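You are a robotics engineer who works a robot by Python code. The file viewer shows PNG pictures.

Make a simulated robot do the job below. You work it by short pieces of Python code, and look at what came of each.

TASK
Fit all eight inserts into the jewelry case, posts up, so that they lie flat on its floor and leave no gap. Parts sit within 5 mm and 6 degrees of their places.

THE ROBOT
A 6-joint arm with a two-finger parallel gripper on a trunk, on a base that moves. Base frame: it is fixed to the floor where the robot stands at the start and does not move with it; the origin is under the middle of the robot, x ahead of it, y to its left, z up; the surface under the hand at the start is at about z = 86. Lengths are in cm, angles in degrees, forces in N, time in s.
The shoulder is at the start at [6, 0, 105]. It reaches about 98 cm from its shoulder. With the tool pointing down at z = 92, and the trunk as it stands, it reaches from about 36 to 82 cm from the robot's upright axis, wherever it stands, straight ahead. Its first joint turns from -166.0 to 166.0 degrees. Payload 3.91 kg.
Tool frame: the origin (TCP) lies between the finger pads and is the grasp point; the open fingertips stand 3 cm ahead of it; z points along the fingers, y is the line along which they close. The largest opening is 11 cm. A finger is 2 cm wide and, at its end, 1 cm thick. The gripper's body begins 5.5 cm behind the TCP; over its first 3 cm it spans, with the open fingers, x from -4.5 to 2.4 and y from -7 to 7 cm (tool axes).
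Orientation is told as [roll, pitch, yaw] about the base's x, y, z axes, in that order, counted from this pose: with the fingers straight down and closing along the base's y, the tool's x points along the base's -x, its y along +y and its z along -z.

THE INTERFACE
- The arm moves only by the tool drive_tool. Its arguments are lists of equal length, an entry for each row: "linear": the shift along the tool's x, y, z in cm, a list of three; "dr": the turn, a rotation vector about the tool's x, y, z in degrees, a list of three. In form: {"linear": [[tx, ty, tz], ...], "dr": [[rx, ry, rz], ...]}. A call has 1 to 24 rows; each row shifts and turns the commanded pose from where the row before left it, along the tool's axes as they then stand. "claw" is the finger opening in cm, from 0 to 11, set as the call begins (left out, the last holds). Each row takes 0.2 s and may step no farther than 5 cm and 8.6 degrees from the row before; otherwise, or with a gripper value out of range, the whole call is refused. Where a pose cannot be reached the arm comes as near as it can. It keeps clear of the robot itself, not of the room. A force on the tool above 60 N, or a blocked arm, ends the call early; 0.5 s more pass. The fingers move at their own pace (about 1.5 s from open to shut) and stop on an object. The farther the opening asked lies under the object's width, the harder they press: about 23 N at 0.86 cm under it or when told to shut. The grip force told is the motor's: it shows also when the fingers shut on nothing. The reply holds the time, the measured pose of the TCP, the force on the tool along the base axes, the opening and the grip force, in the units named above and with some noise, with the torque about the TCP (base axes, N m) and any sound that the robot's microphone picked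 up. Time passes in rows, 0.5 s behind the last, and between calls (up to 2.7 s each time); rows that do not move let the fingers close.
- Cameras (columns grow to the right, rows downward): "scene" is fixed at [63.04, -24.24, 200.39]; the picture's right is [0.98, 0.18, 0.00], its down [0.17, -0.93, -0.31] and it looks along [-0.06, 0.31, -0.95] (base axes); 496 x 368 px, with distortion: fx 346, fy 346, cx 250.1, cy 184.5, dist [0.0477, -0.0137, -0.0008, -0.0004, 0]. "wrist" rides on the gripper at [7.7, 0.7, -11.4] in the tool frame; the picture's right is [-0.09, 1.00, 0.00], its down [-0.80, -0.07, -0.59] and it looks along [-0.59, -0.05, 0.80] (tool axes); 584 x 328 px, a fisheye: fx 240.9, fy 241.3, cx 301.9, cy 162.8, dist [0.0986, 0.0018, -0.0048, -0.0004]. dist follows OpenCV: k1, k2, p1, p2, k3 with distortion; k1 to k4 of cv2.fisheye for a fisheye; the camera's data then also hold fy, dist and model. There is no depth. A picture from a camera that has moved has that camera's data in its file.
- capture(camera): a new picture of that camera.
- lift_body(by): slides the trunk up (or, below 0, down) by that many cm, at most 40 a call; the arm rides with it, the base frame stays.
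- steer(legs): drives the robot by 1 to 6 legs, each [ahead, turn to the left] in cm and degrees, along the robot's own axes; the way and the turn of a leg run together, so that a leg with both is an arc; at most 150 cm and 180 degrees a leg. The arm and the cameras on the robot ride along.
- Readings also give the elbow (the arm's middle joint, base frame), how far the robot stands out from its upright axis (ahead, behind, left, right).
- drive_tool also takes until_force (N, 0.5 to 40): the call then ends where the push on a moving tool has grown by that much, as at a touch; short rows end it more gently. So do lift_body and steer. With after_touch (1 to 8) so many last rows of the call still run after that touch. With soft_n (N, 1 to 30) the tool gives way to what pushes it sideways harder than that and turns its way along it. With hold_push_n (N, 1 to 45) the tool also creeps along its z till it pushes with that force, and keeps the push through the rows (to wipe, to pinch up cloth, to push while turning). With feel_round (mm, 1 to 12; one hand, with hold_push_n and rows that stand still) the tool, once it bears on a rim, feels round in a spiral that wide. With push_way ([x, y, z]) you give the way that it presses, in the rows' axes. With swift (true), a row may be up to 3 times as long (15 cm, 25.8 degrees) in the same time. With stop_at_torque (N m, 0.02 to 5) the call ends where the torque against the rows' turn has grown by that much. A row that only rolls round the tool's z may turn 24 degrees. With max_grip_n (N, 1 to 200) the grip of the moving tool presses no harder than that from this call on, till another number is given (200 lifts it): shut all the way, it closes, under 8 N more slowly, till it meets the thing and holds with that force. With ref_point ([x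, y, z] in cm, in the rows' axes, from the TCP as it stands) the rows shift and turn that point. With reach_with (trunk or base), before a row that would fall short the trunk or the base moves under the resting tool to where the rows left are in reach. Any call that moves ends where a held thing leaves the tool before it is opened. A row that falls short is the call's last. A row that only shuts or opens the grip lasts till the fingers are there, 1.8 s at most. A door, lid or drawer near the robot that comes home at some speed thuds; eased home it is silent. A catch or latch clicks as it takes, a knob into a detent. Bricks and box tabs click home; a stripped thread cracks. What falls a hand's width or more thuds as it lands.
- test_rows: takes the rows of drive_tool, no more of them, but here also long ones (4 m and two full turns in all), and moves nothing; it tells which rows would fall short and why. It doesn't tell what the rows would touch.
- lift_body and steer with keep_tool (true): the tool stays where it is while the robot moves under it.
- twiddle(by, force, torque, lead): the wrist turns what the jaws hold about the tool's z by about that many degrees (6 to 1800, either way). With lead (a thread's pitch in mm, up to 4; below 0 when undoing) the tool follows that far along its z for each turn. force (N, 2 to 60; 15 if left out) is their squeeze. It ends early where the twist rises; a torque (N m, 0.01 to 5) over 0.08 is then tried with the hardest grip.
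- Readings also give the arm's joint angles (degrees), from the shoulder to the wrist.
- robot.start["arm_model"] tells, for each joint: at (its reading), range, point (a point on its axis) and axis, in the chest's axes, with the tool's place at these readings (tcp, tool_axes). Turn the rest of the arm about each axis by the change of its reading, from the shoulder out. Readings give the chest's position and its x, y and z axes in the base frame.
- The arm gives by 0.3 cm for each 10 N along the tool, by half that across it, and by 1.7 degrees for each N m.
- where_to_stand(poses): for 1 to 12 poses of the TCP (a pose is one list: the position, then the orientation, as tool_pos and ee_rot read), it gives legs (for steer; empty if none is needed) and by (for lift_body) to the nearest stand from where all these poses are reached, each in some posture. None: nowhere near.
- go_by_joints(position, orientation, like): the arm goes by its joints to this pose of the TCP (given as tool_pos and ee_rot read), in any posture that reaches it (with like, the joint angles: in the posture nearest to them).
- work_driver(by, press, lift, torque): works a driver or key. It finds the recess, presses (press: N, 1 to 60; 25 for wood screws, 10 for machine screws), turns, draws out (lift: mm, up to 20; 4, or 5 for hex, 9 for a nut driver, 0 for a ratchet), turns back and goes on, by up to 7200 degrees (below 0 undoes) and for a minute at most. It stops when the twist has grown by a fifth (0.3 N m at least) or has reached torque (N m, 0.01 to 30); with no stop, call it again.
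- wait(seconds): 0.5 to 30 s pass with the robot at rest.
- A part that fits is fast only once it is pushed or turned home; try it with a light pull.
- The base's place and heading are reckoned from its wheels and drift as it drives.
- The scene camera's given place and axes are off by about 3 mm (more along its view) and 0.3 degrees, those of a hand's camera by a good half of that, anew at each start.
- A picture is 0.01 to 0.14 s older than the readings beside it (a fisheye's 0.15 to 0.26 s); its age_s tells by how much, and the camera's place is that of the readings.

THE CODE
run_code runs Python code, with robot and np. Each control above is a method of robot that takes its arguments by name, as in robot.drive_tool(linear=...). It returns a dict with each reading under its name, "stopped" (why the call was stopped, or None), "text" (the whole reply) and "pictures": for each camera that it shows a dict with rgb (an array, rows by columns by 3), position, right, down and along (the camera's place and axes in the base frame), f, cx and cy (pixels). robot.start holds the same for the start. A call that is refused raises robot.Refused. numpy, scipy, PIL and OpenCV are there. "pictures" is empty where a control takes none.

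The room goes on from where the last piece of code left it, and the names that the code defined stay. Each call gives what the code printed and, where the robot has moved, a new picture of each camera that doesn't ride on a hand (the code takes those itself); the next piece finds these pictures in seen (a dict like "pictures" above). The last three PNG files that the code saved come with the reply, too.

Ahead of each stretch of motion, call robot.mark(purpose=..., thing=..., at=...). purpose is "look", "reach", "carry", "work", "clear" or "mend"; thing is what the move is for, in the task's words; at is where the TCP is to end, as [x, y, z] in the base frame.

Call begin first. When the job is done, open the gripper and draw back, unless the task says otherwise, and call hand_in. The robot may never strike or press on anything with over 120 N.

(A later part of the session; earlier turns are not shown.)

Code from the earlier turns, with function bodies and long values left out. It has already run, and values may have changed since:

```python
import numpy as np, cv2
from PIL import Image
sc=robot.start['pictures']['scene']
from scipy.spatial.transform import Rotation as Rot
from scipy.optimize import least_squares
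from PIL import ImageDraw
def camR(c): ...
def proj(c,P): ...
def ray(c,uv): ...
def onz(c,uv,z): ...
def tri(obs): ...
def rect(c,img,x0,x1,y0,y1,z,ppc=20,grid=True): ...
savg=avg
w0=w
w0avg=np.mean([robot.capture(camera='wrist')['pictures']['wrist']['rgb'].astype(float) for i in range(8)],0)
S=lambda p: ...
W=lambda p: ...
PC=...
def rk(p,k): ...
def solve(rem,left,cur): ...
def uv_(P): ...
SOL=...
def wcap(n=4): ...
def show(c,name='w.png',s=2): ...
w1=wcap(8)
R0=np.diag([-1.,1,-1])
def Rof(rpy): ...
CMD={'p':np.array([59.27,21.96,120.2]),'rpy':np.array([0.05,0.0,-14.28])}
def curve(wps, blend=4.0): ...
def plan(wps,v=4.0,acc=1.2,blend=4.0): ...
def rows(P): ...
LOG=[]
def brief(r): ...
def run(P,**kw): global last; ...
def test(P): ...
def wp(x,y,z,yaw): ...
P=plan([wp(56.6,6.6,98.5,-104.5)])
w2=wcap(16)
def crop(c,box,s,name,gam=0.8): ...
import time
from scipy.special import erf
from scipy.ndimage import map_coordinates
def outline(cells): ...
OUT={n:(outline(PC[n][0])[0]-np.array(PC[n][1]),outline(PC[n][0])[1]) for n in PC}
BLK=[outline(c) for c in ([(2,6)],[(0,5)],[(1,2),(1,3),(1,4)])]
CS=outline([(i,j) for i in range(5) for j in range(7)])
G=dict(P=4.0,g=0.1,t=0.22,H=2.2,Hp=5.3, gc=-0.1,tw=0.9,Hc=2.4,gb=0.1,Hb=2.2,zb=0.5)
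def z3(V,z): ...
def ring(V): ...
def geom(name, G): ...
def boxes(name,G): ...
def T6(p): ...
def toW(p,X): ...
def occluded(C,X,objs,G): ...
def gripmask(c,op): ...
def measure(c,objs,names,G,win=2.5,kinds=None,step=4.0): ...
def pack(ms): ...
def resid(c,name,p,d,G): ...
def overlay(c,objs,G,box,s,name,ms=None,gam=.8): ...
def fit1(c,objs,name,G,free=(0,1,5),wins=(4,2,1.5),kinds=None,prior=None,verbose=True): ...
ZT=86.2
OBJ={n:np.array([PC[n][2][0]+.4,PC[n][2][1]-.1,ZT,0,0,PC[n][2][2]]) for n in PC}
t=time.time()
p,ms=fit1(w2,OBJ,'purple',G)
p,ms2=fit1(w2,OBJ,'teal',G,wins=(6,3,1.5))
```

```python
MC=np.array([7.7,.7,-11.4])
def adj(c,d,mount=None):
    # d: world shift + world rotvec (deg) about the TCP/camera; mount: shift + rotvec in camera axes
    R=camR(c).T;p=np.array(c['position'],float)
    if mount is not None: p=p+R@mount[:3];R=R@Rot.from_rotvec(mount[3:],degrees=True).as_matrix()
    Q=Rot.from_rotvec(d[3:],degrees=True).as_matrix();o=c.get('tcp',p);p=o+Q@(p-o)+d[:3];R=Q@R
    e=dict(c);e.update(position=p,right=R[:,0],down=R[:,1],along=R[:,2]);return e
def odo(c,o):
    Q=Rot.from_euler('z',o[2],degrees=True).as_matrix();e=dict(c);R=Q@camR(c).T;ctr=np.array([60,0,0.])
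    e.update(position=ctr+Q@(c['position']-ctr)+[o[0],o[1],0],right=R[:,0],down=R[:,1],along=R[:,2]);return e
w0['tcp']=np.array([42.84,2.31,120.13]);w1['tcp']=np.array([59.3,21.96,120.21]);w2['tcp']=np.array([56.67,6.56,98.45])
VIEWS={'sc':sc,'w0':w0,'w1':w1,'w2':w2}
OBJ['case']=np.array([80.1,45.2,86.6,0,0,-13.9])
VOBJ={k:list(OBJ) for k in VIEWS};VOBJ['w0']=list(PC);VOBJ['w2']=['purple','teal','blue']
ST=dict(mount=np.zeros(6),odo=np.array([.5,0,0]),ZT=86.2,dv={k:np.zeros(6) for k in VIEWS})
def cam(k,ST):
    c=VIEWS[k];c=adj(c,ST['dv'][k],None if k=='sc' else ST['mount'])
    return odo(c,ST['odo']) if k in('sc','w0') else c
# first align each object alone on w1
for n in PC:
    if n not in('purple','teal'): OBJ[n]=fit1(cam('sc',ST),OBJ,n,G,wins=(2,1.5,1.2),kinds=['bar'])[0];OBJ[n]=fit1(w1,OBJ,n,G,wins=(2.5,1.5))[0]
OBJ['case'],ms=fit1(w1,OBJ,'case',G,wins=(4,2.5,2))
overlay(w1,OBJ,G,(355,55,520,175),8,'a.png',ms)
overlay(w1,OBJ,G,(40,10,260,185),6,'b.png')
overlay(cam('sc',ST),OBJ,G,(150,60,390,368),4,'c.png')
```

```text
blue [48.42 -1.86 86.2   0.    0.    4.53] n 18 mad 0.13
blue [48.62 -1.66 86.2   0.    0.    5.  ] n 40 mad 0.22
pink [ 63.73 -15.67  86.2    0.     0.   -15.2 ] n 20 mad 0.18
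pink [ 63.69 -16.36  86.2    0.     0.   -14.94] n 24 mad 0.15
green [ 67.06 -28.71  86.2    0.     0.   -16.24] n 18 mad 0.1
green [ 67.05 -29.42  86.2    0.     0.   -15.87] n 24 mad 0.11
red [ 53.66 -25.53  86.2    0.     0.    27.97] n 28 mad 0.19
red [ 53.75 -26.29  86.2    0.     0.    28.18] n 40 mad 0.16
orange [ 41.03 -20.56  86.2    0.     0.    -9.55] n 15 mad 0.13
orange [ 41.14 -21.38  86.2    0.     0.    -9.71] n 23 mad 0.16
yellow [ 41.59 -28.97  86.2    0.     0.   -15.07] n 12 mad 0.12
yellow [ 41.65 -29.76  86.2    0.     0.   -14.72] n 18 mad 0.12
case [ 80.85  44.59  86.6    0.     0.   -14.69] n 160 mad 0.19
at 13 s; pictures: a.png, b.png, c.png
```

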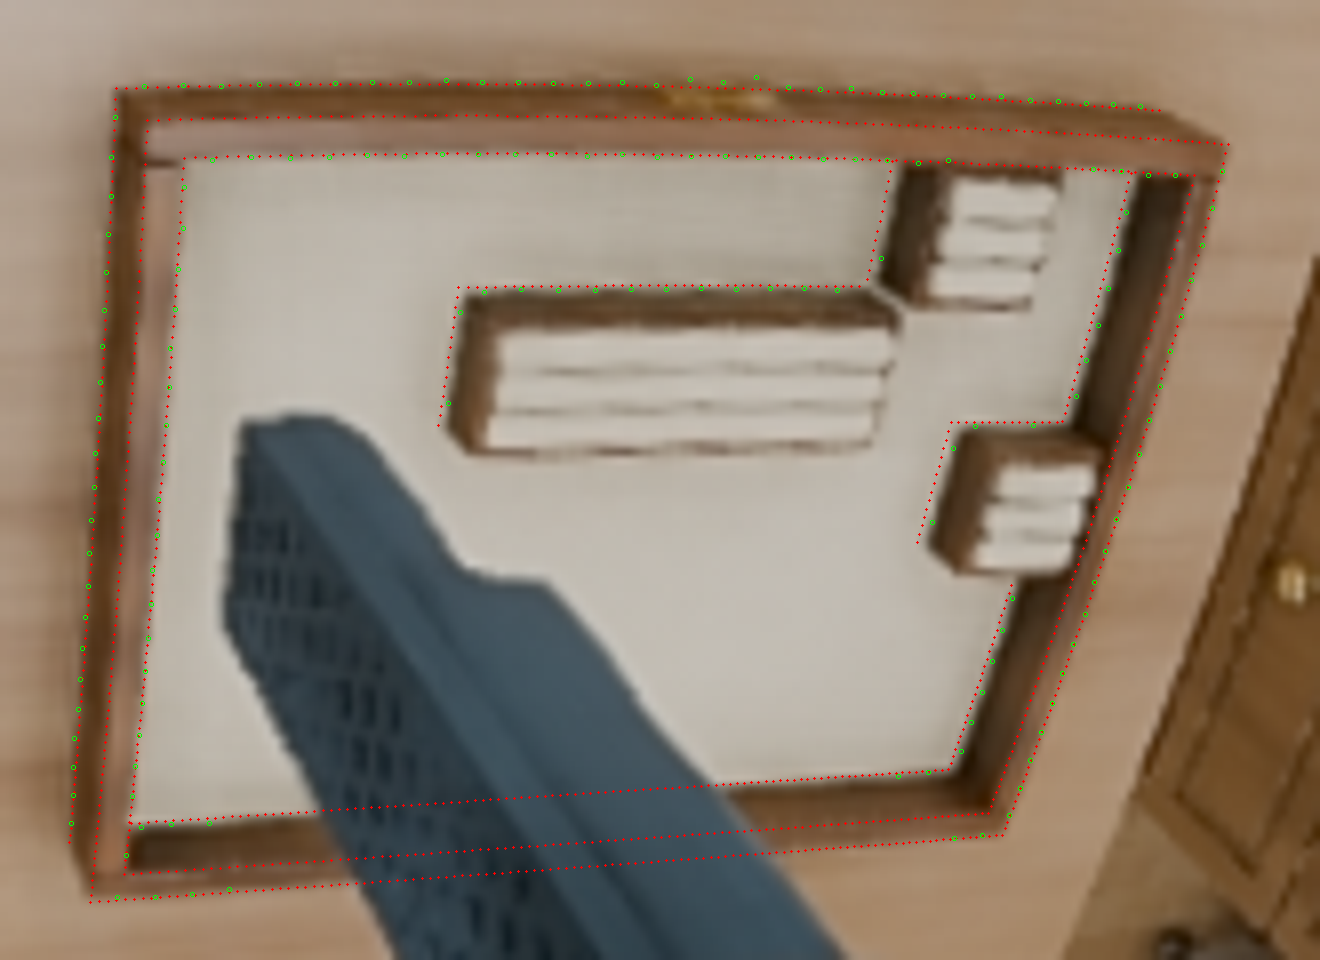

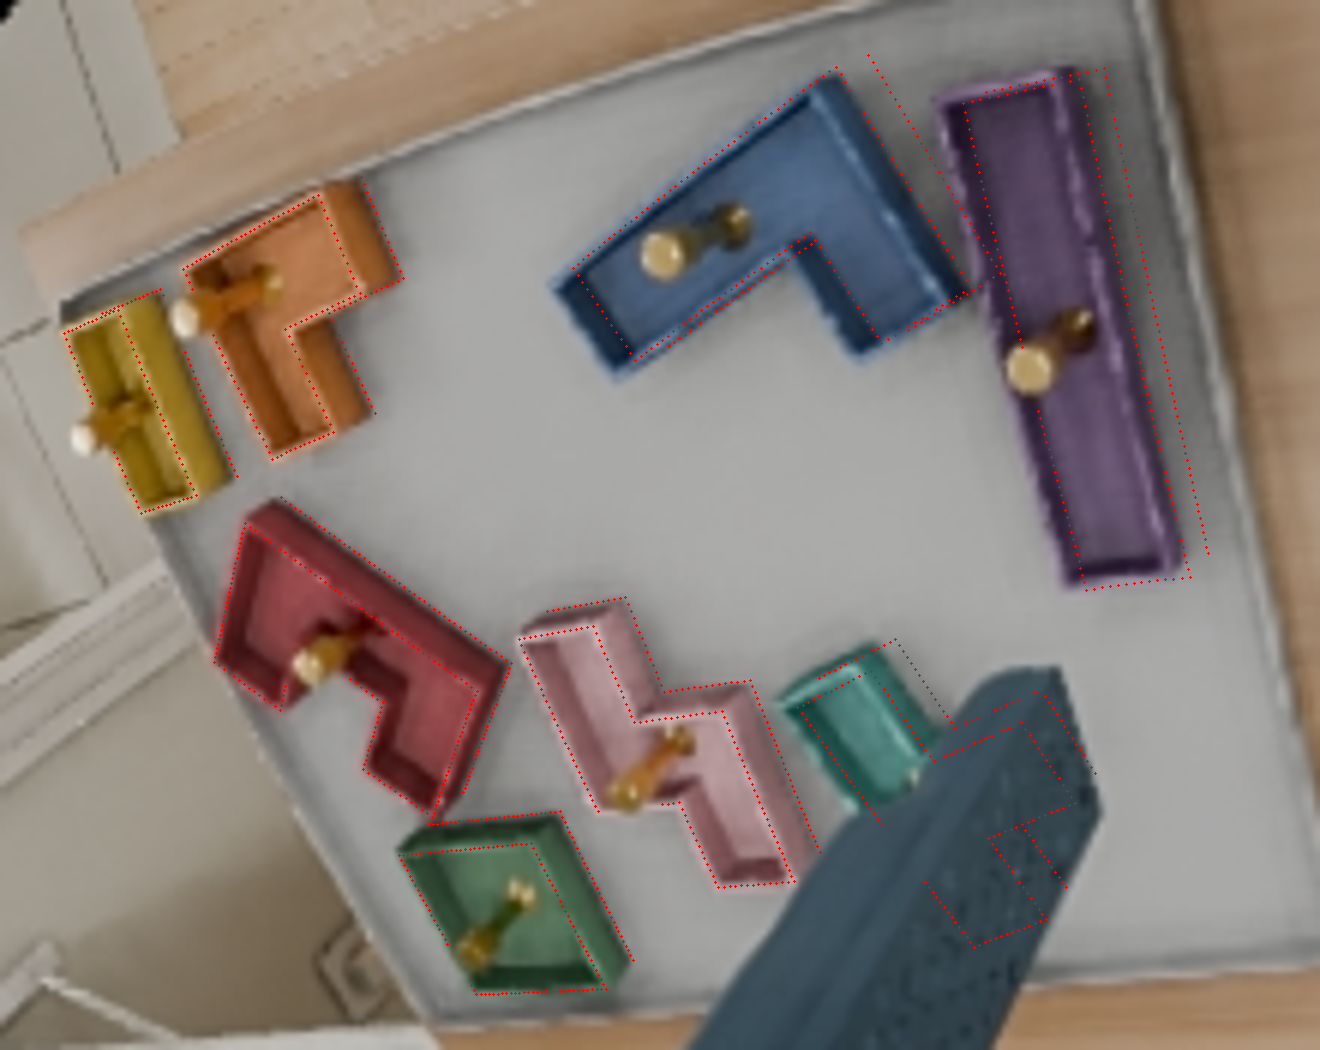

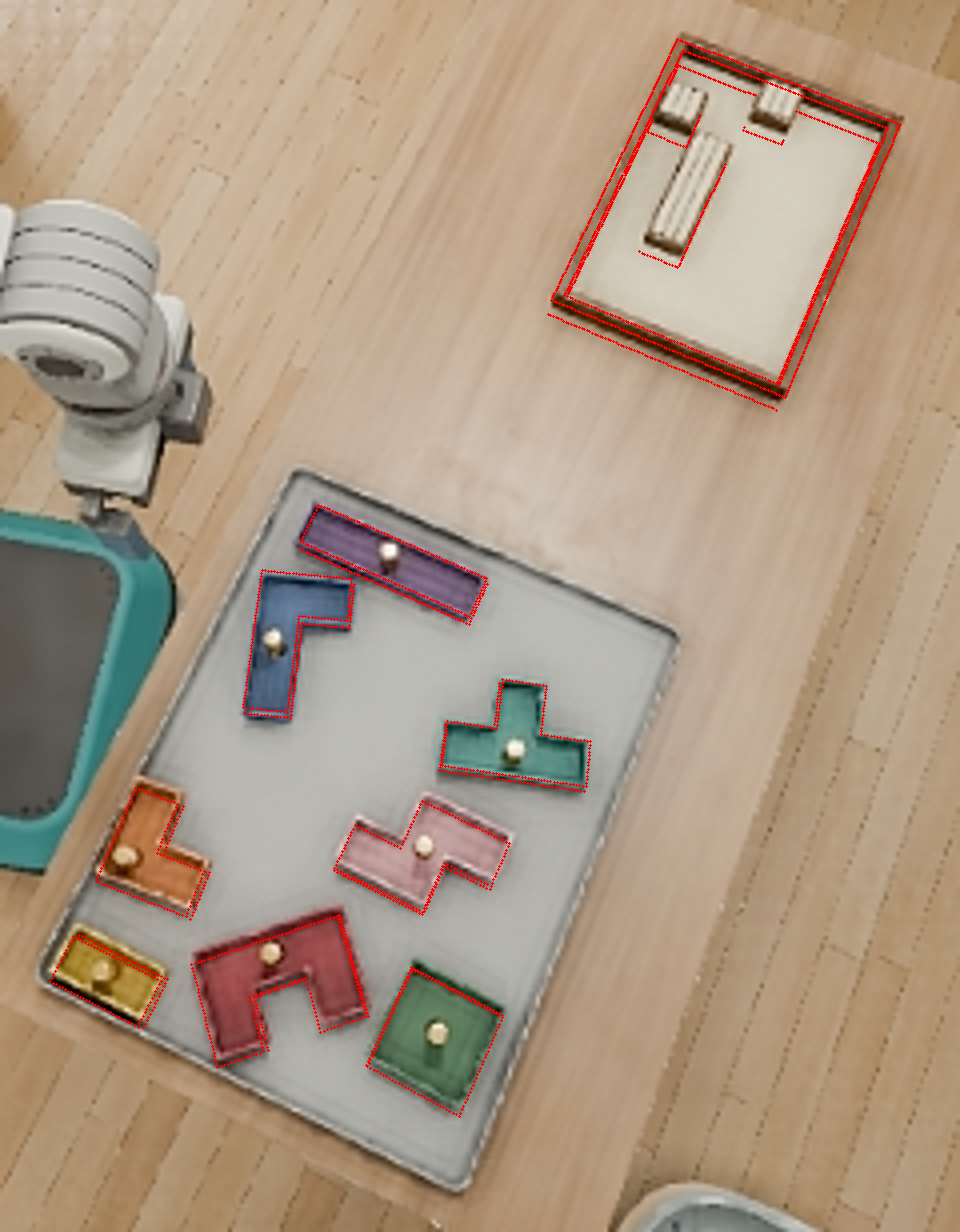

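```python
def local_meas(k,init,names,wins=(3,2,1.3)):
    c=cam(k,ST);o={n:np.array(v) for n,v in init.items()};M=[]
    for n in names:
        kinds=['bar'] if (k=='sc' and n!='case') else None
        p,ms=fit1(c,o,n,G,wins=wins,kinds=kinds,verbose=False,prior=(1,1,2));o[n]=p;M+=ms
    return pack(M),o,M
init={n:v.copy() for n,v in OBJ.items()};init['blue'][:2]=[48.7,-2.6];init['purple'][:2]=[56.8,6.3];init['teal'][:2]=[69.4,-7.8]
MEAS={}
MEAS['w1'],o1,_=local_meas('w1',init,VOBJ['w1'])
i2={n:v+[0,.65,0,0,0,0] for n,v in init.items()}
MEAS['sc'],osc,_=local_meas('sc',i2,VOBJ['sc'],wins=(2,1.3,1))
MEAS['w0'],o0,_=local_meas('w0',i2,VOBJ['w0'])
MEAS['w2'],o2,_=local_meas('w2',i2,VOBJ['w2'],wins=(5,3,1.5))
for n in OBJ: print(n,[o[n][[0,1,5]].round(2) for o in(osc,o0,o1,o2)])
GK=['P','g','H','gc','tw','Hc','gb','zb']
def bundle(verbose=True):
    ks=list(MEAS);on=list(OBJ)
    x0=np.r_[ST['mount'],ST['odo'],ST['ZT'],OBJ['case'][2],[G[k] for k in GK],np.concatenate([ST['dv'][k] for k in ks]),np.concatenate([OBJ[n][[0,1,5]] for n in on])]
    def un(x):
        s=dict(mount=x[:6],odo=x[6:9],ZT=x[9]);g=dict(G);g.update(zip(GK,x[11:11+len(GK)]));i=11+len(GK)
        s['dv']={k:x[i+6*j:i+6*j+6] for j,k in enumerate(ks)};i+=6*len(ks)
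        o={n:np.array([x[i+3*j],x[i+3*j+1],x[10] if n=='case' else x[9],0,0,x[i+3*j+2]]) for j,n in enumerate(on)}
        return s,g,o
    def f(x):
        s,g,o=un(x);R=[]
        for k in ks:
            c=cam(k,s)
            for n,d in MEAS[k].items():
                r=resid(c,n,o[n],d,g)/.3;r=np.sign(r)*np.sqrt(2*np.log1p(r*r/2));R.append(r*.5)
            R.append(s['dv'][k]/([.3,.3,.5,.3,.3,.3] if k=='sc' else [.05,.05,.05,.1,.1,.1]))
        R.append(s['mount']/[.17,.17,.25,.17,.17,.17]);R.append(s['odo']/1)
        return np.concatenate(R)
    s=least_squares(f,x0,x_scale=1.0);st,g,o=un(s.x);sd=np.sqrt(np.diag(np.linalg.pinv(s.jac.T@s.jac)))
    ST.update(st);G.update(g);OBJ.update(o)
    if verbose:
        print('mount',ST['mount'].round(2),sd[:6].round(2),'odo',ST['odo'].round(2),'ZT',round(ST['ZT'],2),sd[9:11].round(2))
        print({k:(round(G[k],3),round(sd[11+j],3)) for j,k in enumerate(GK)})
        for k in ks: print(k,ST['dv'][k].round(2),{n:round(float(np.median(np.abs(resid(cam(k,ST),n,OBJ[n],d,G)))),2) for n,d in MEAS[k].items()})
        for n in on: print(n,OBJ[n].round(2))
bundle(False)
for k in MEAS: MEAS[k]=pack(measure(cam(k,ST),OBJ,VOBJ[k],G,1.3,kinds=['bar','floor','blk','rimin','rimout'] if k=='sc' else None))
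bundle()
```

```text
green too few 0
purple [array([ 56.95,   7.  , -13.85]), array([ 57.07,   6.65, -13.49]), array([ 56.58,   6.23, -13.69]), array([ 56.98,   6.87, -14.  ])]
blue [array([48.43, -1.85,  4.38]), array([49.24, -2.26,  4.95]), array([48.72, -2.74,  5.04]), array([48.25, -1.86,  2.32])]
teal [array([69.42, -7.07,  2.17]), array([69.95, -7.46,  2.22]), array([69.33, -7.87,  2.55]), array([69.69, -7.19,  2.54])]
pink [array([ 63.73, -15.67, -15.17]), array([ 64.35, -16.02, -14.62]), array([ 63.67, -16.35, -14.81]), array([ 63.69, -15.71, -14.94])]
green [array([ 67.05, -28.71, -16.14]), array([ 67.05, -28.77, -15.87]), array([ 67.06, -29.42, -15.96]), array([ 67.05, -28.77, -15.87])]
red [array([ 53.66, -25.53,  28.03]), array([ 54.28, -25.92,  28.58]), array([ 53.75, -26.3 ,  28.16]), array([ 53.75, -25.64,  28.18])]
orange [array([ 41.05, -20.58,  -9.25]), array([ 41.69, -20.96,  -9.67]), array([ 41.14, -21.4 ,  -9.58]), array([ 41.14, -20.73,  -9.71])]
yellow [array([ 41.59, -28.96, -15.02]), array([ 41.48, -29.14, -15.46]), array([ 41.65, -29.77, -15.26]), array([ 41.65, -29.11, -14.72])]
case [array([ 81.06,  45.38, -14.9 ]), array([ 80.85,  45.24, -14.69]), array([ 80.85,  44.59, -14.71]), array([ 80.85,  45.24, -14.69])]
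mount [ 0.29  0.21  0.27 -0.11  0.04  0.04] [0.07 0.13 0.17 0.1  0.11 0.13] odo [-0.01 -0.62 -0.1 ] ZT 86.11 [0.26 0.33]
{'P': (np.float64(4.027), np.float64(0.017)), 'g': (np.float64(0.09), np.float64(0.008)), 'H': (np.float64(2.052), np.float64(0.026)), 'gc': (np.float64(-0.053), np.float64(0.047)), 'tw': (np.float64(1.03), np.float64(0.066)), 'Hc': (np.float64(2.031), np.float64(0.102)), 'gb': (np.float64(0.093), np.float64(0.047)), 'zb': (np.float64(0.684), np.float64(0.205))}
w1 [ 0.01  0.02 -0.01 -0.04 -0.03 -0.07] {'purple': 0.12, 'red': 0.09, 'green': 0.1, 'pink': 0.05, 'yellow': 0.13, 'case': 0.09, 'orange': 0.08, 'blue': 0.24, 'teal': 0.17}
sc [ 0.18 -0.13 -0.21  0.01 -0.45  0.14] {'purple': 0.09, 'red': 0.1, 'green': 0.14, 'pink': 0.09, 'yellow': 0.07, 'case': 0.11, 'orange': 0.1, 'blue': 0.24, 'teal': 0.14}
w0 [-0.01  0.   -0.01  0.06  0.02 -0.02] {'purple': 0.28, 'red': 0.1, 'pink': 0.2, 'yellow': 0.09, 'orange': 0.09, 'blue': 0.12, 'teal': 0.19}
w2 [-0.01 -0.02  0.01  0.01  0.03  0.07] {'purple': 0.11, 'blue': 0.12, 'teal': 0.1}
purple [ 57.11   6.35  86.11   0.     0.   -13.93]
blue [49.19 -2.61 86.11  0.    0.    4.64]
teal [69.93 -7.81 86.11  0.    0.    2.31]
pink [ 64.22 -16.38  86.11   0.     0.   -15.26]
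green [ 67.55 -29.44  86.11   0.     0.   -16.06]
red [ 54.2  -26.26  86.11   0.     0.    28.12]
orange [ 41.57 -21.29  86.11   0.     0.    -9.75]
yellow [ 42.1  -29.69  86.11   0.     0.   -15.14]
case [ 81.57  44.87  86.59   0.     0.   -14.7 ]
at 13 s; pictures: none, as the robot has not moved
```

```python
def toolcam(mount):
    ct=dict(w2);ct.update(position=np.array([7.7,.7,-11.4]),right=np.array([-.0873,.9962,0]),down=np.array([-.8008,-.0709,-.5947]),along=np.array([-.5925,-.0511,.8039]));ct.pop('tcp')
    return adj(ct,np.zeros(6),mount)
for m in (np.zeros(6),ST['mount']):
    ct=toolcam(m)
    print(onz(ct,[(267.4,114.8),(331.9,110.7)],3).round(2),onz(ct,[(216.3,121),(384.8,107.5)],3).round(2))
def circ(c,p,r,z,box,s,d,col):
    a=np.linspace(0,2*np.pi,40);X=toW(p,np.c_[r*np.cos(a),r*np.sin(a),a*0+z])
    for u in (proj(c,X)-box[:2]+.5)*s: d.ellipse([u[0]-1,u[1]-1,u[0]+1,u[1]+1],fill=col)
ims=[]
for k,n in [('w2','purple'),('w1','purple'),('w0','purple'),('w0','teal'),('w1','pink'),('w0','red')]:
    c=cam(k,ST);u=proj(c,toW(OBJ[n],np.array([0,0,3.]))).round().astype(int);h=20 if k=='w2' else 14;box=(u[0]-h,u[1]-h,u[0]+h,u[1]+h);s=420//(2*h)
    im=crop(c,box,s,'t.png');d=ImageDraw.Draw(im)
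    circ(c,OBJ[n],.7,5.4,box,s,d,(255,0,0));circ(c,OBJ[n],.7,3.4,box,s,d,(0,255,0));circ(c,OBJ[n],.7,.3,box,s,d,(0,255,255));ims.append(np.array(im.resize((420,420))))
Image.fromarray(np.vstack([np.hstack(ims[:3]),np.hstack(ims[3:])])).save('a.png')
crop(w1,(190,95,430,200),5,'b.png');crop(w2,(190,95,430,200),5,'c.png')
```

```text
[[ 1.18 -2.14  3.  ]
 [ 1.1   2.08  3.  ]] [[ 1.12 -5.72  3.  ]
 [ 1.11  5.61  3.  ]]
[[ 0.84 -1.85  3.  ]
 [ 0.76  2.35  3.  ]] [[ 0.78 -5.41  3.  ]
 [ 0.77  5.86  3.  ]]
at 13 s; pictures: a.png, b.png, c.png
```

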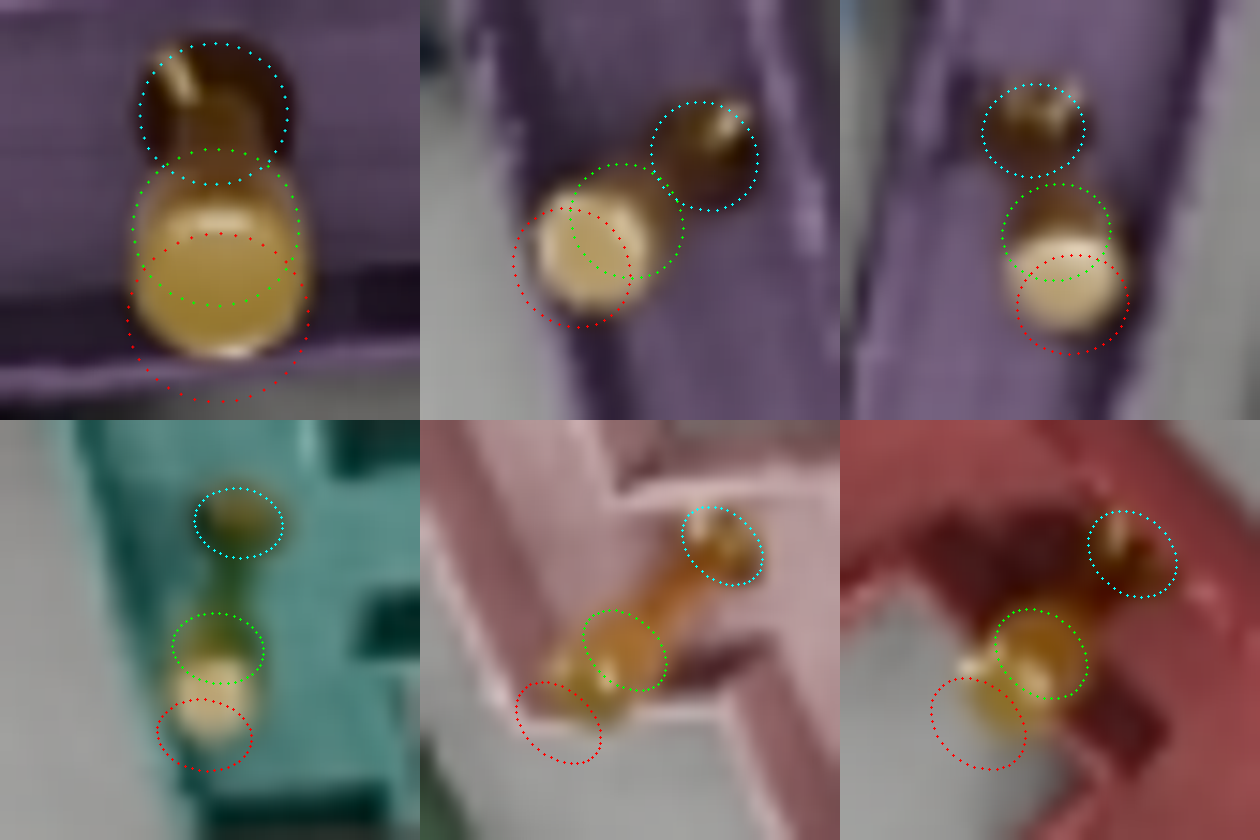

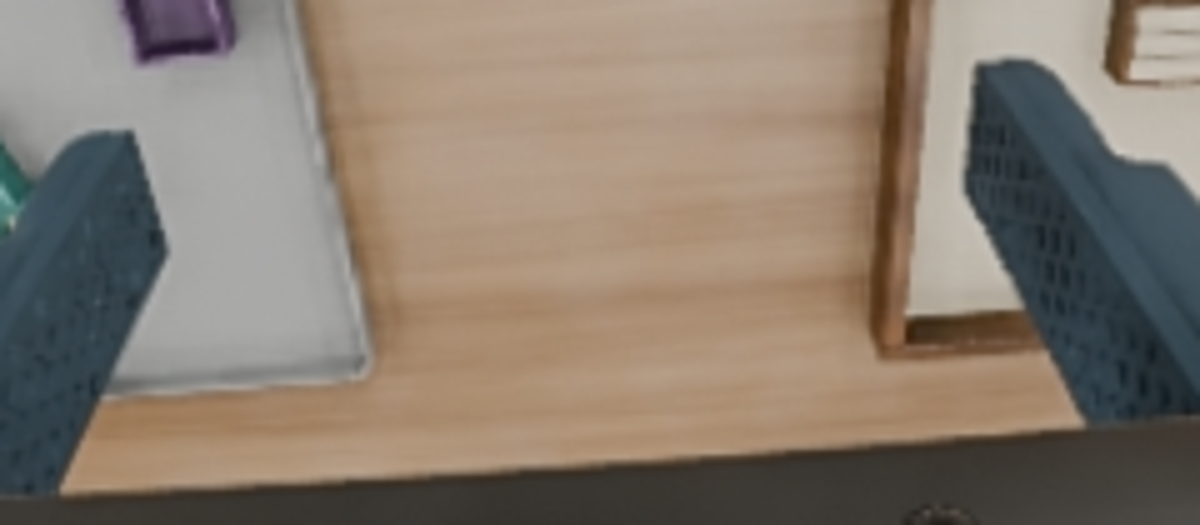

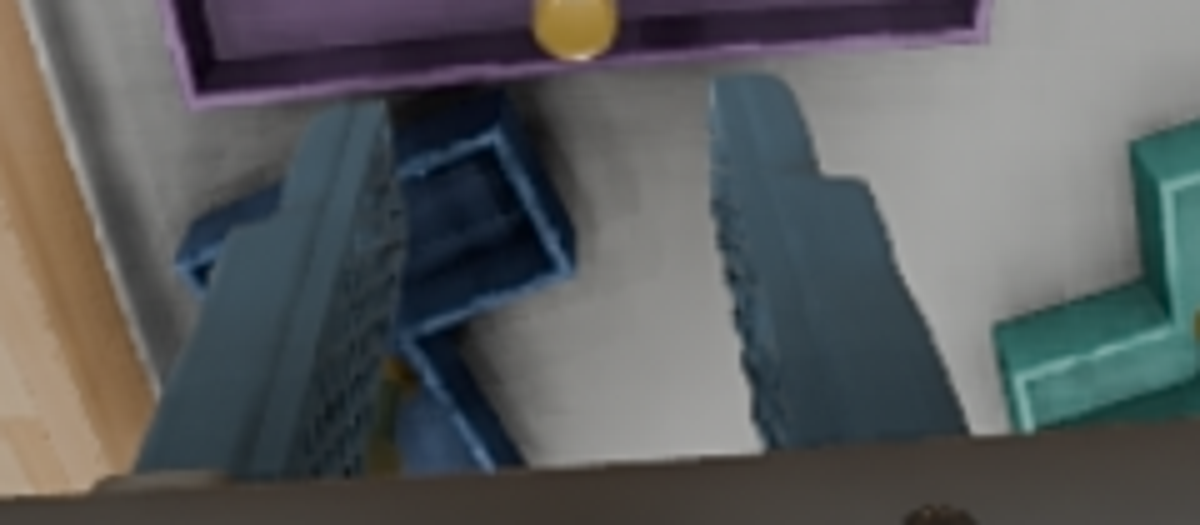

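```python
FP=np.array([(215.9,120.7),(223.1,144.5),(384.9,107.5),(382.7,132.9),(266.8,114.8),(331.7,110.2)])
for z in (3,2.8):print(onz(toolcam(np.zeros(6)),FP,z).round(2))
print(w2['position']-w2['tcp'],Rof([-.2,.2,-104.3])@MC, Rof([0,0,-104.5])@MC+CMD['p'],w2['position'])
Rt=camR(w2).T@camR(toolcam(np.zeros(6)));print(Rot.from_matrix(Rt@R0).as_euler('xyz',degrees=True))
Rt=camR(w1).T@camR(toolcam(np.zeros(6)));print(Rot.from_matrix(Rt@R0).as_euler('xyz',degrees=True))
Rt=camR(w0).T@camR(toolcam(np.zeros(6)));print(Rot.from_matrix(Rt@R0).as_euler('xyz',degrees=True))
G['Hp']=4.8
G2=dict(G);G2['P']=4.0
for g in (G,G2):
    p,ms=fit1(w2,{**OBJ,'purple':np.array([56.98,6.87,86.3,0,0,-14])},'purple',g,free=(0,1,2,5),wins=(2,1.3))
```

```text
[[ 1.15 -5.74  3.  ]
 [-0.78 -5.75  3.  ]
 [ 1.11  5.62  3.  ]
 [-0.82  5.64  3.  ]
 [ 1.19 -2.18  3.  ]
 [ 1.14  2.07  3.  ]]
[[ 1.24 -5.66  2.8 ]
 [-0.66 -5.66  2.8 ]
 [ 1.21  5.55  2.8 ]
 [-0.7   5.57  2.8 ]
 [ 1.28 -2.14  2.8 ]
 [ 1.23  2.05  2.8 ]]
[ 2.61  7.41 11.51] [ 2.60892138  7.24009653 11.42429567] [ 59.20562938  13.87947083 109.9       ] [ 59.28  13.97 109.96]
[-4.44835090e-02  1.08236306e-01 -1.04445275e+02]
[  0.04034452   0.08314323 -14.33117268]
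[ 3.13924794e-02 -2.75320232e-03 -5.96401543e-07]
purple [ 56.96   6.82  86.15   0.     0.   -14.03] n 119 mad 0.11
purple [ 56.97   6.87  86.3    0.     0.   -14.03] n 118 mad 0.1
at 13 s; pictures: none, as the robot has not moved
```

```python
robot.mark(purpose='reach',thing='purple bar insert',at=[56.9,6.48,91.7])
run(plan([wp(56.9,6.48,91.7,-104.03)],v=2.2,acc=.8),claw=2.8)
w3=wcap(6);w3['mask']=gripmask(w3,2.8)
def hold(n=1): return np.tile(np.r_[CMD['p'],CMD['rpy']],(n,1))
def tcp_of(c):
    Rt=camR(c).T@camR(toolcam(np.zeros(6)));return c['position']-Rt@MC,Rt
def rel(c,p):
    t,R=tcp_of(c);Rp,tp=T6(p);return np.r_[R.T@(tp-t),Rot.from_matrix(R0@R.T@Rp).as_euler('xyz',degrees=True)]
G['P']=4.0
p,ms=fit1(w3,{'purple':np.array([56.98,6.87,86.3,0,0,-14])},'purple',G,free=(0,1,2,5),wins=(5,3,1.5))
print(tcp_of(w3)[0],rel(w3,p))
overlay(w3,{'purple':p},G,(170,60,450,200),5,'a.png',ms)
```

```text
cmd [  56.9     6.48   91.7     0.      0.   -104.03] 6 rows | stopped=None tool_pos=[56.9, 6.52, 91.79] ee_rot=[-0.3, 0.2, -104.3] ft_force=[0.2, -0.1, -0.9] moment=[0.0, 0.01, 0.01] gripper_width=2.84 grip_force=0.0 joint angles=[19.1, 20.2, 0.0, 126.7, 0.1, 33.3, 70.8]
["joints allow a turn about the tool's z of: [100.0, -240.0]"]
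purple [ 56.93   6.86  86.12   0.     0.   -13.64] n 132 mad 0.17
[56.94780863  6.61042905 91.82111127] [ 2.26043613e-01 -5.90131659e-02  5.70555645e+00 -8.75307317e-02
 -1.99748994e-01  9.07201754e+01]
at 14 s; pictures: scene, a.png
```

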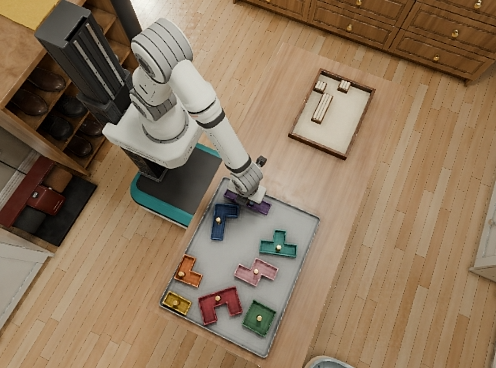

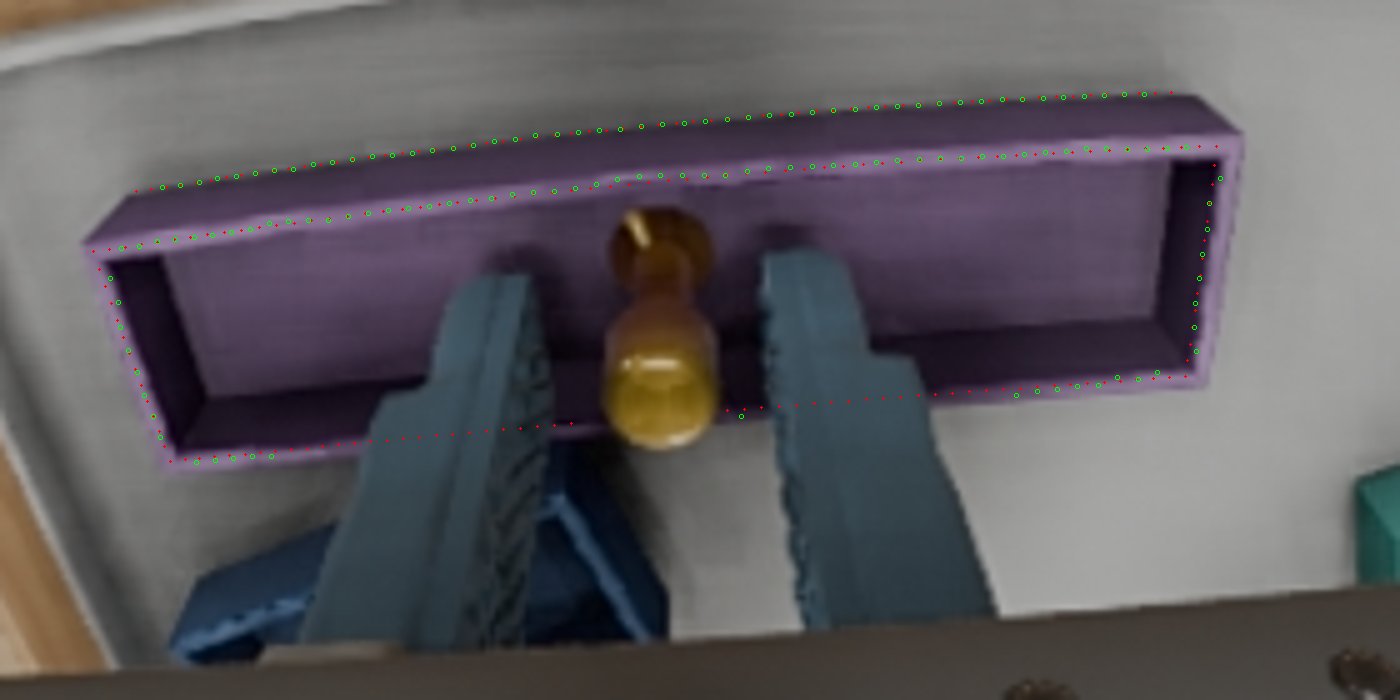

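```python
def rectL(c,p,x0,x1,y0,y1,z,ppc):
    xs=x0+(np.arange(int((x1-x0)*ppc))+.5)/ppc; ys=y1-(np.arange(int((y1-y0)*ppc))+.5)/ppc
    X,Y=np.meshgrid(xs,ys); uv=proj(c,toW(p,np.stack([X,Y,X*0+z],-1))).astype(np.float32)
    return xs,ys,cv2.remap(c['img'].astype(np.float32),uv[...,0],uv[...,1],cv2.INTER_CUBIC)
xs,ys,I=rectL(w3,p,-9,9,-3,3.5,G['H'],70)
Image.fromarray(np.clip(I*1.4,0,255).astype(np.uint8)).save('a.png')
import matplotlib; matplotlib.use('Agg'); import matplotlib.pyplot as plt
f,ax=plt.subplots(2,2,figsize=(14,8))
pr=I[(ys<1.2)&(ys>-.8)].mean(0)
for a,l in((ax[0,0],(-8.5,-7)),(ax[0,1],(7,8.5))):
    for ch,cl in enumerate('rgb'):a.plot(xs,pr[:,ch],cl)
    a.set_xlim(l);a.grid()
pr=I[:,(xs>5.3)&(xs<6.6)].mean(1)
for a,l in((ax[1,0],(-2.6,-1)),(ax[1,1],(1.2,3.4))):
    for ch,cl in enumerate('rgb'):a.plot(ys,pr[:,ch],cl)
    a.set_xlim(l);a.grid()
f.savefig('b.png',dpi=85);plt.close(f)
```

```text
Traceback (most recent call last):
  File "code15", line 8, in <module>
    import matplotlib; matplotlib.use('Agg'); import matplotlib.pyplot as plt
    ^^^^^^^^^^^^^^^^^
ModuleNotFoundError: No module named 'matplotlib'
at 14 s; pictures: a.png
```

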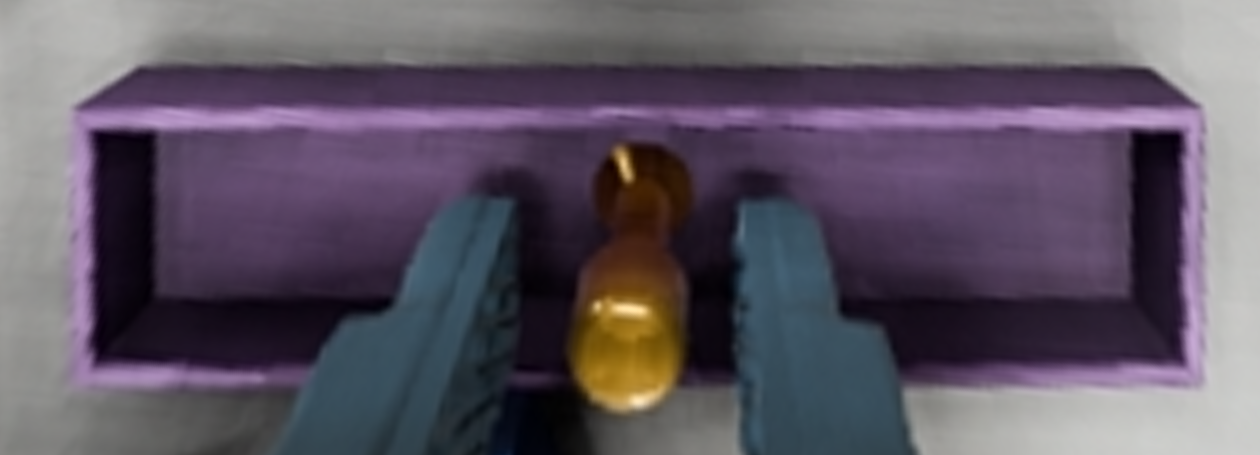

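```python
def plot(series,name,W_=650,H_=330):
    im=Image.new('RGB',(2*W_,H_*((len(series)+1)//2)),'white');d=ImageDraw.Draw(im)
    for i,(x,pr,l) in enumerate(series):
        ox,oy=(i%2)*W_,(i//2)*H_;k=(x>=l[0])&(x<=l[1]);X=lambda v:ox+20+(v-l[0])/(l[1]-l[0])*(W_-40)
        for v in np.arange(np.ceil(l[0]*10),l[1]*10+.1):
            d.line([X(v/10),oy+5,X(v/10),oy+H_-20],fill=(220,220,220));d.text((X(v/10)-8,oy+H_-18),f'{v/10:.1f}',fill=0)
        for ch,cl in enumerate(['red','green','blue']): d.line([(X(a),oy+H_-20-b/pr.max()*(H_-30)) for a,b in zip(x[k],pr[k,ch])],fill=cl,width=2)
    im.save(name)
G.update(t=.3,g=.04)
p,ms=fit1(w3,{'purple':p+[.12,-.03,.15,0,0,-.2]},'purple',G,free=(0,1,2,5),wins=(2,1.5,1.2));print(rel(w3,p).round(2))
xs,ys,I=rectL(w3,p,-9,9,-3,3.5,G['H'],70)
a=I[(ys<1.2)&(ys>-.8)].mean(0);b=I[:,(xs>5.3)&(xs<6.6)].mean(1)
plot([(xs,a,(-8.5,-7)),(xs,a,(7,8.5)),(ys,b,(-2.6,-1)),(ys,b,(1.2,3))],'b.png')
overlay(w3,{'purple':p},G,(170,60,450,200),5,'a.png',ms)
```

```text
purple [ 57.07   6.91  86.37   0.     0.   -13.59] n 133 mad 0.39
[ 3.100e-01  6.000e-02  5.450e+00 -9.000e-02 -2.000e-01  9.077e+01]
at 14 s; pictures: b.png, a.png
```

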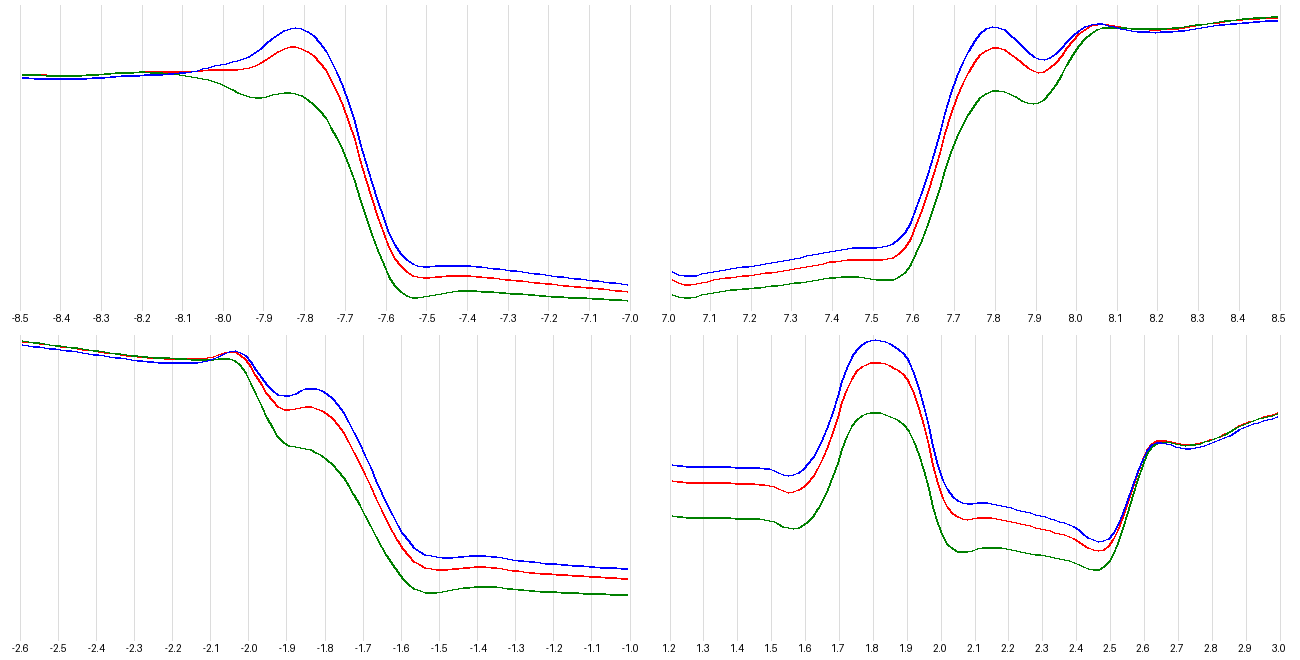

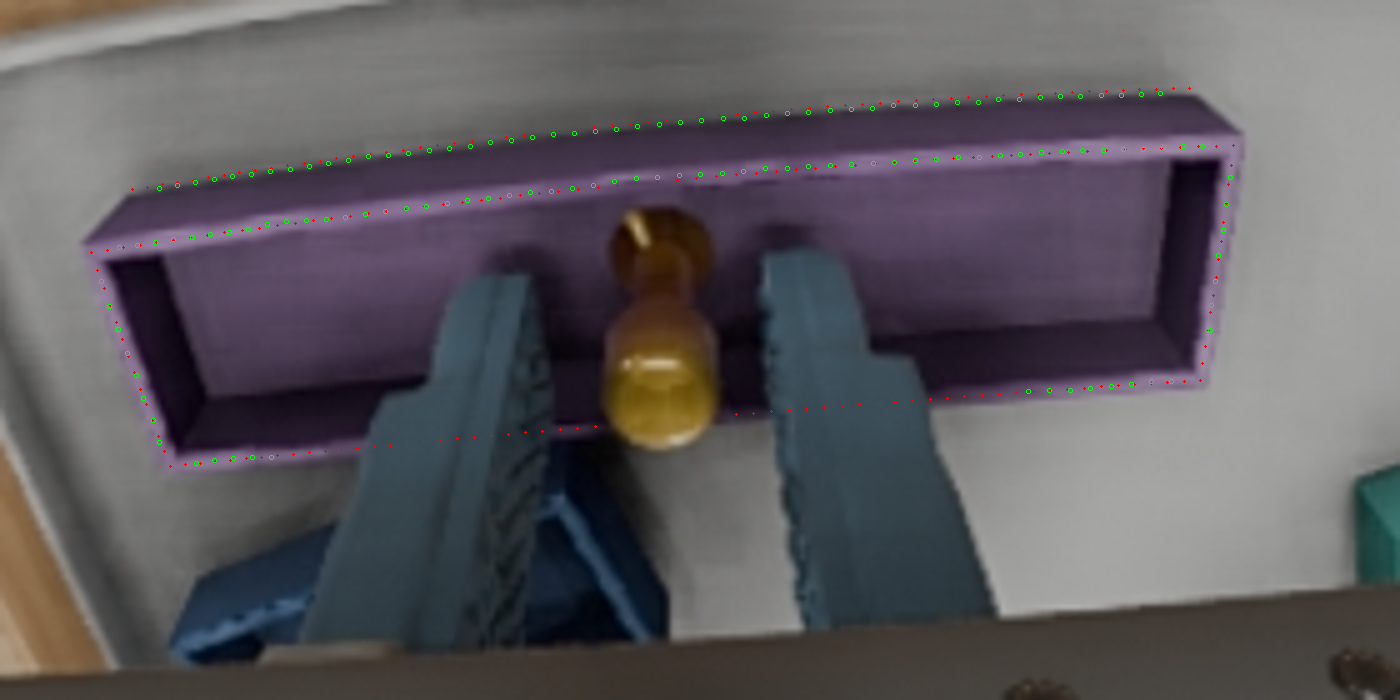

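```python
G.update(H=1.82,g=.04,t=.29)
robot.mark(purpose='reach',thing='purple bar insert',at=[56.9,6.48,91.7])
run(hold(1),claw=0)
w4=wcap(6);w4['mask']=gripmask(w4,1.4)
p,ms=fit1(w4,{'purple':p+[0,0,.23,0,0,0]},'purple',G,free=(0,1,2,5),wins=(2,1.5,1.2));print(rel(w4,p).round(2))
overlay(w4,{'purple':p},G,(170,60,450,200),5,'a.png',ms)
assert 1.0<last['gripper_width']<1.7
def cellW(case,n,z=0):
    i,j=SOL[n][1];return toW(case,np.array([(i-2)*G['P'],(j-3)*G['P'],z]))
tgt=cellW(OBJ['case'],'purple');print(tgt)
robot.mark(purpose='carry',thing='purple bar insert',at=[float(tgt[0]),float(tgt[1]),92.2])
run(plan([wp(56.9,6.48,99,-104.03),wp(tgt[0]-1.5,tgt[1]-4,99,-15),wp(tgt[0]-.15,tgt[1],96.0,-15)],blend=[4,3]))
w5=wcap(10);w5['mask']=gripmask(w5,1.4);show(w5)
```

```text
cmd [  56.9     6.48   91.7     0.      0.   -104.03] 1 rows | stopped=None tool_pos=[56.91, 6.51, 91.79] ee_rot=[-0.2, 0.0, -103.8] ft_force=[0.4, -0.3, 0.0] moment=[0.01, -0.04, -0.02] gripper_width=1.23 grip_force=22.6 joint angles=[19.1, 20.2, 0.0, 126.7, 0.1, 33.3, 70.3]
['mean force: [0.62, -0.07, 0.08]', "joints allow a turn about the tool's z of: [100.0, -240.0]"]
purple [ 57.02   6.96  86.66   0.     0.   -13.61] n 114 mad 0.28
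[ 5.100e-01  8.000e-02  5.160e+00 -1.100e-01 -2.700e-01  9.026e+01]
[73.32471497 44.96122464 86.588731  ]
cmd [ 73.17  44.96  96.     0.     0.   -15.  ] 18 rows | stopped=None tool_pos=[73.14, 45.06, 96.06] ee_rot=[0.3, 0.1, -14.8] ft_force=[-0.2, -0.3, -0.8] moment=[-0.01, 0.02, 0.0] gripper_width=1.23 grip_force=22.8 joint angles=[-32.1, 28.7, 0.0, 103.0, 0.3, 48.2, 32.5]
["joints allow a turn about the tool's z of: [140.0, -200.0]"]
at 19 s; pictures: scene, a.png, w.png
```

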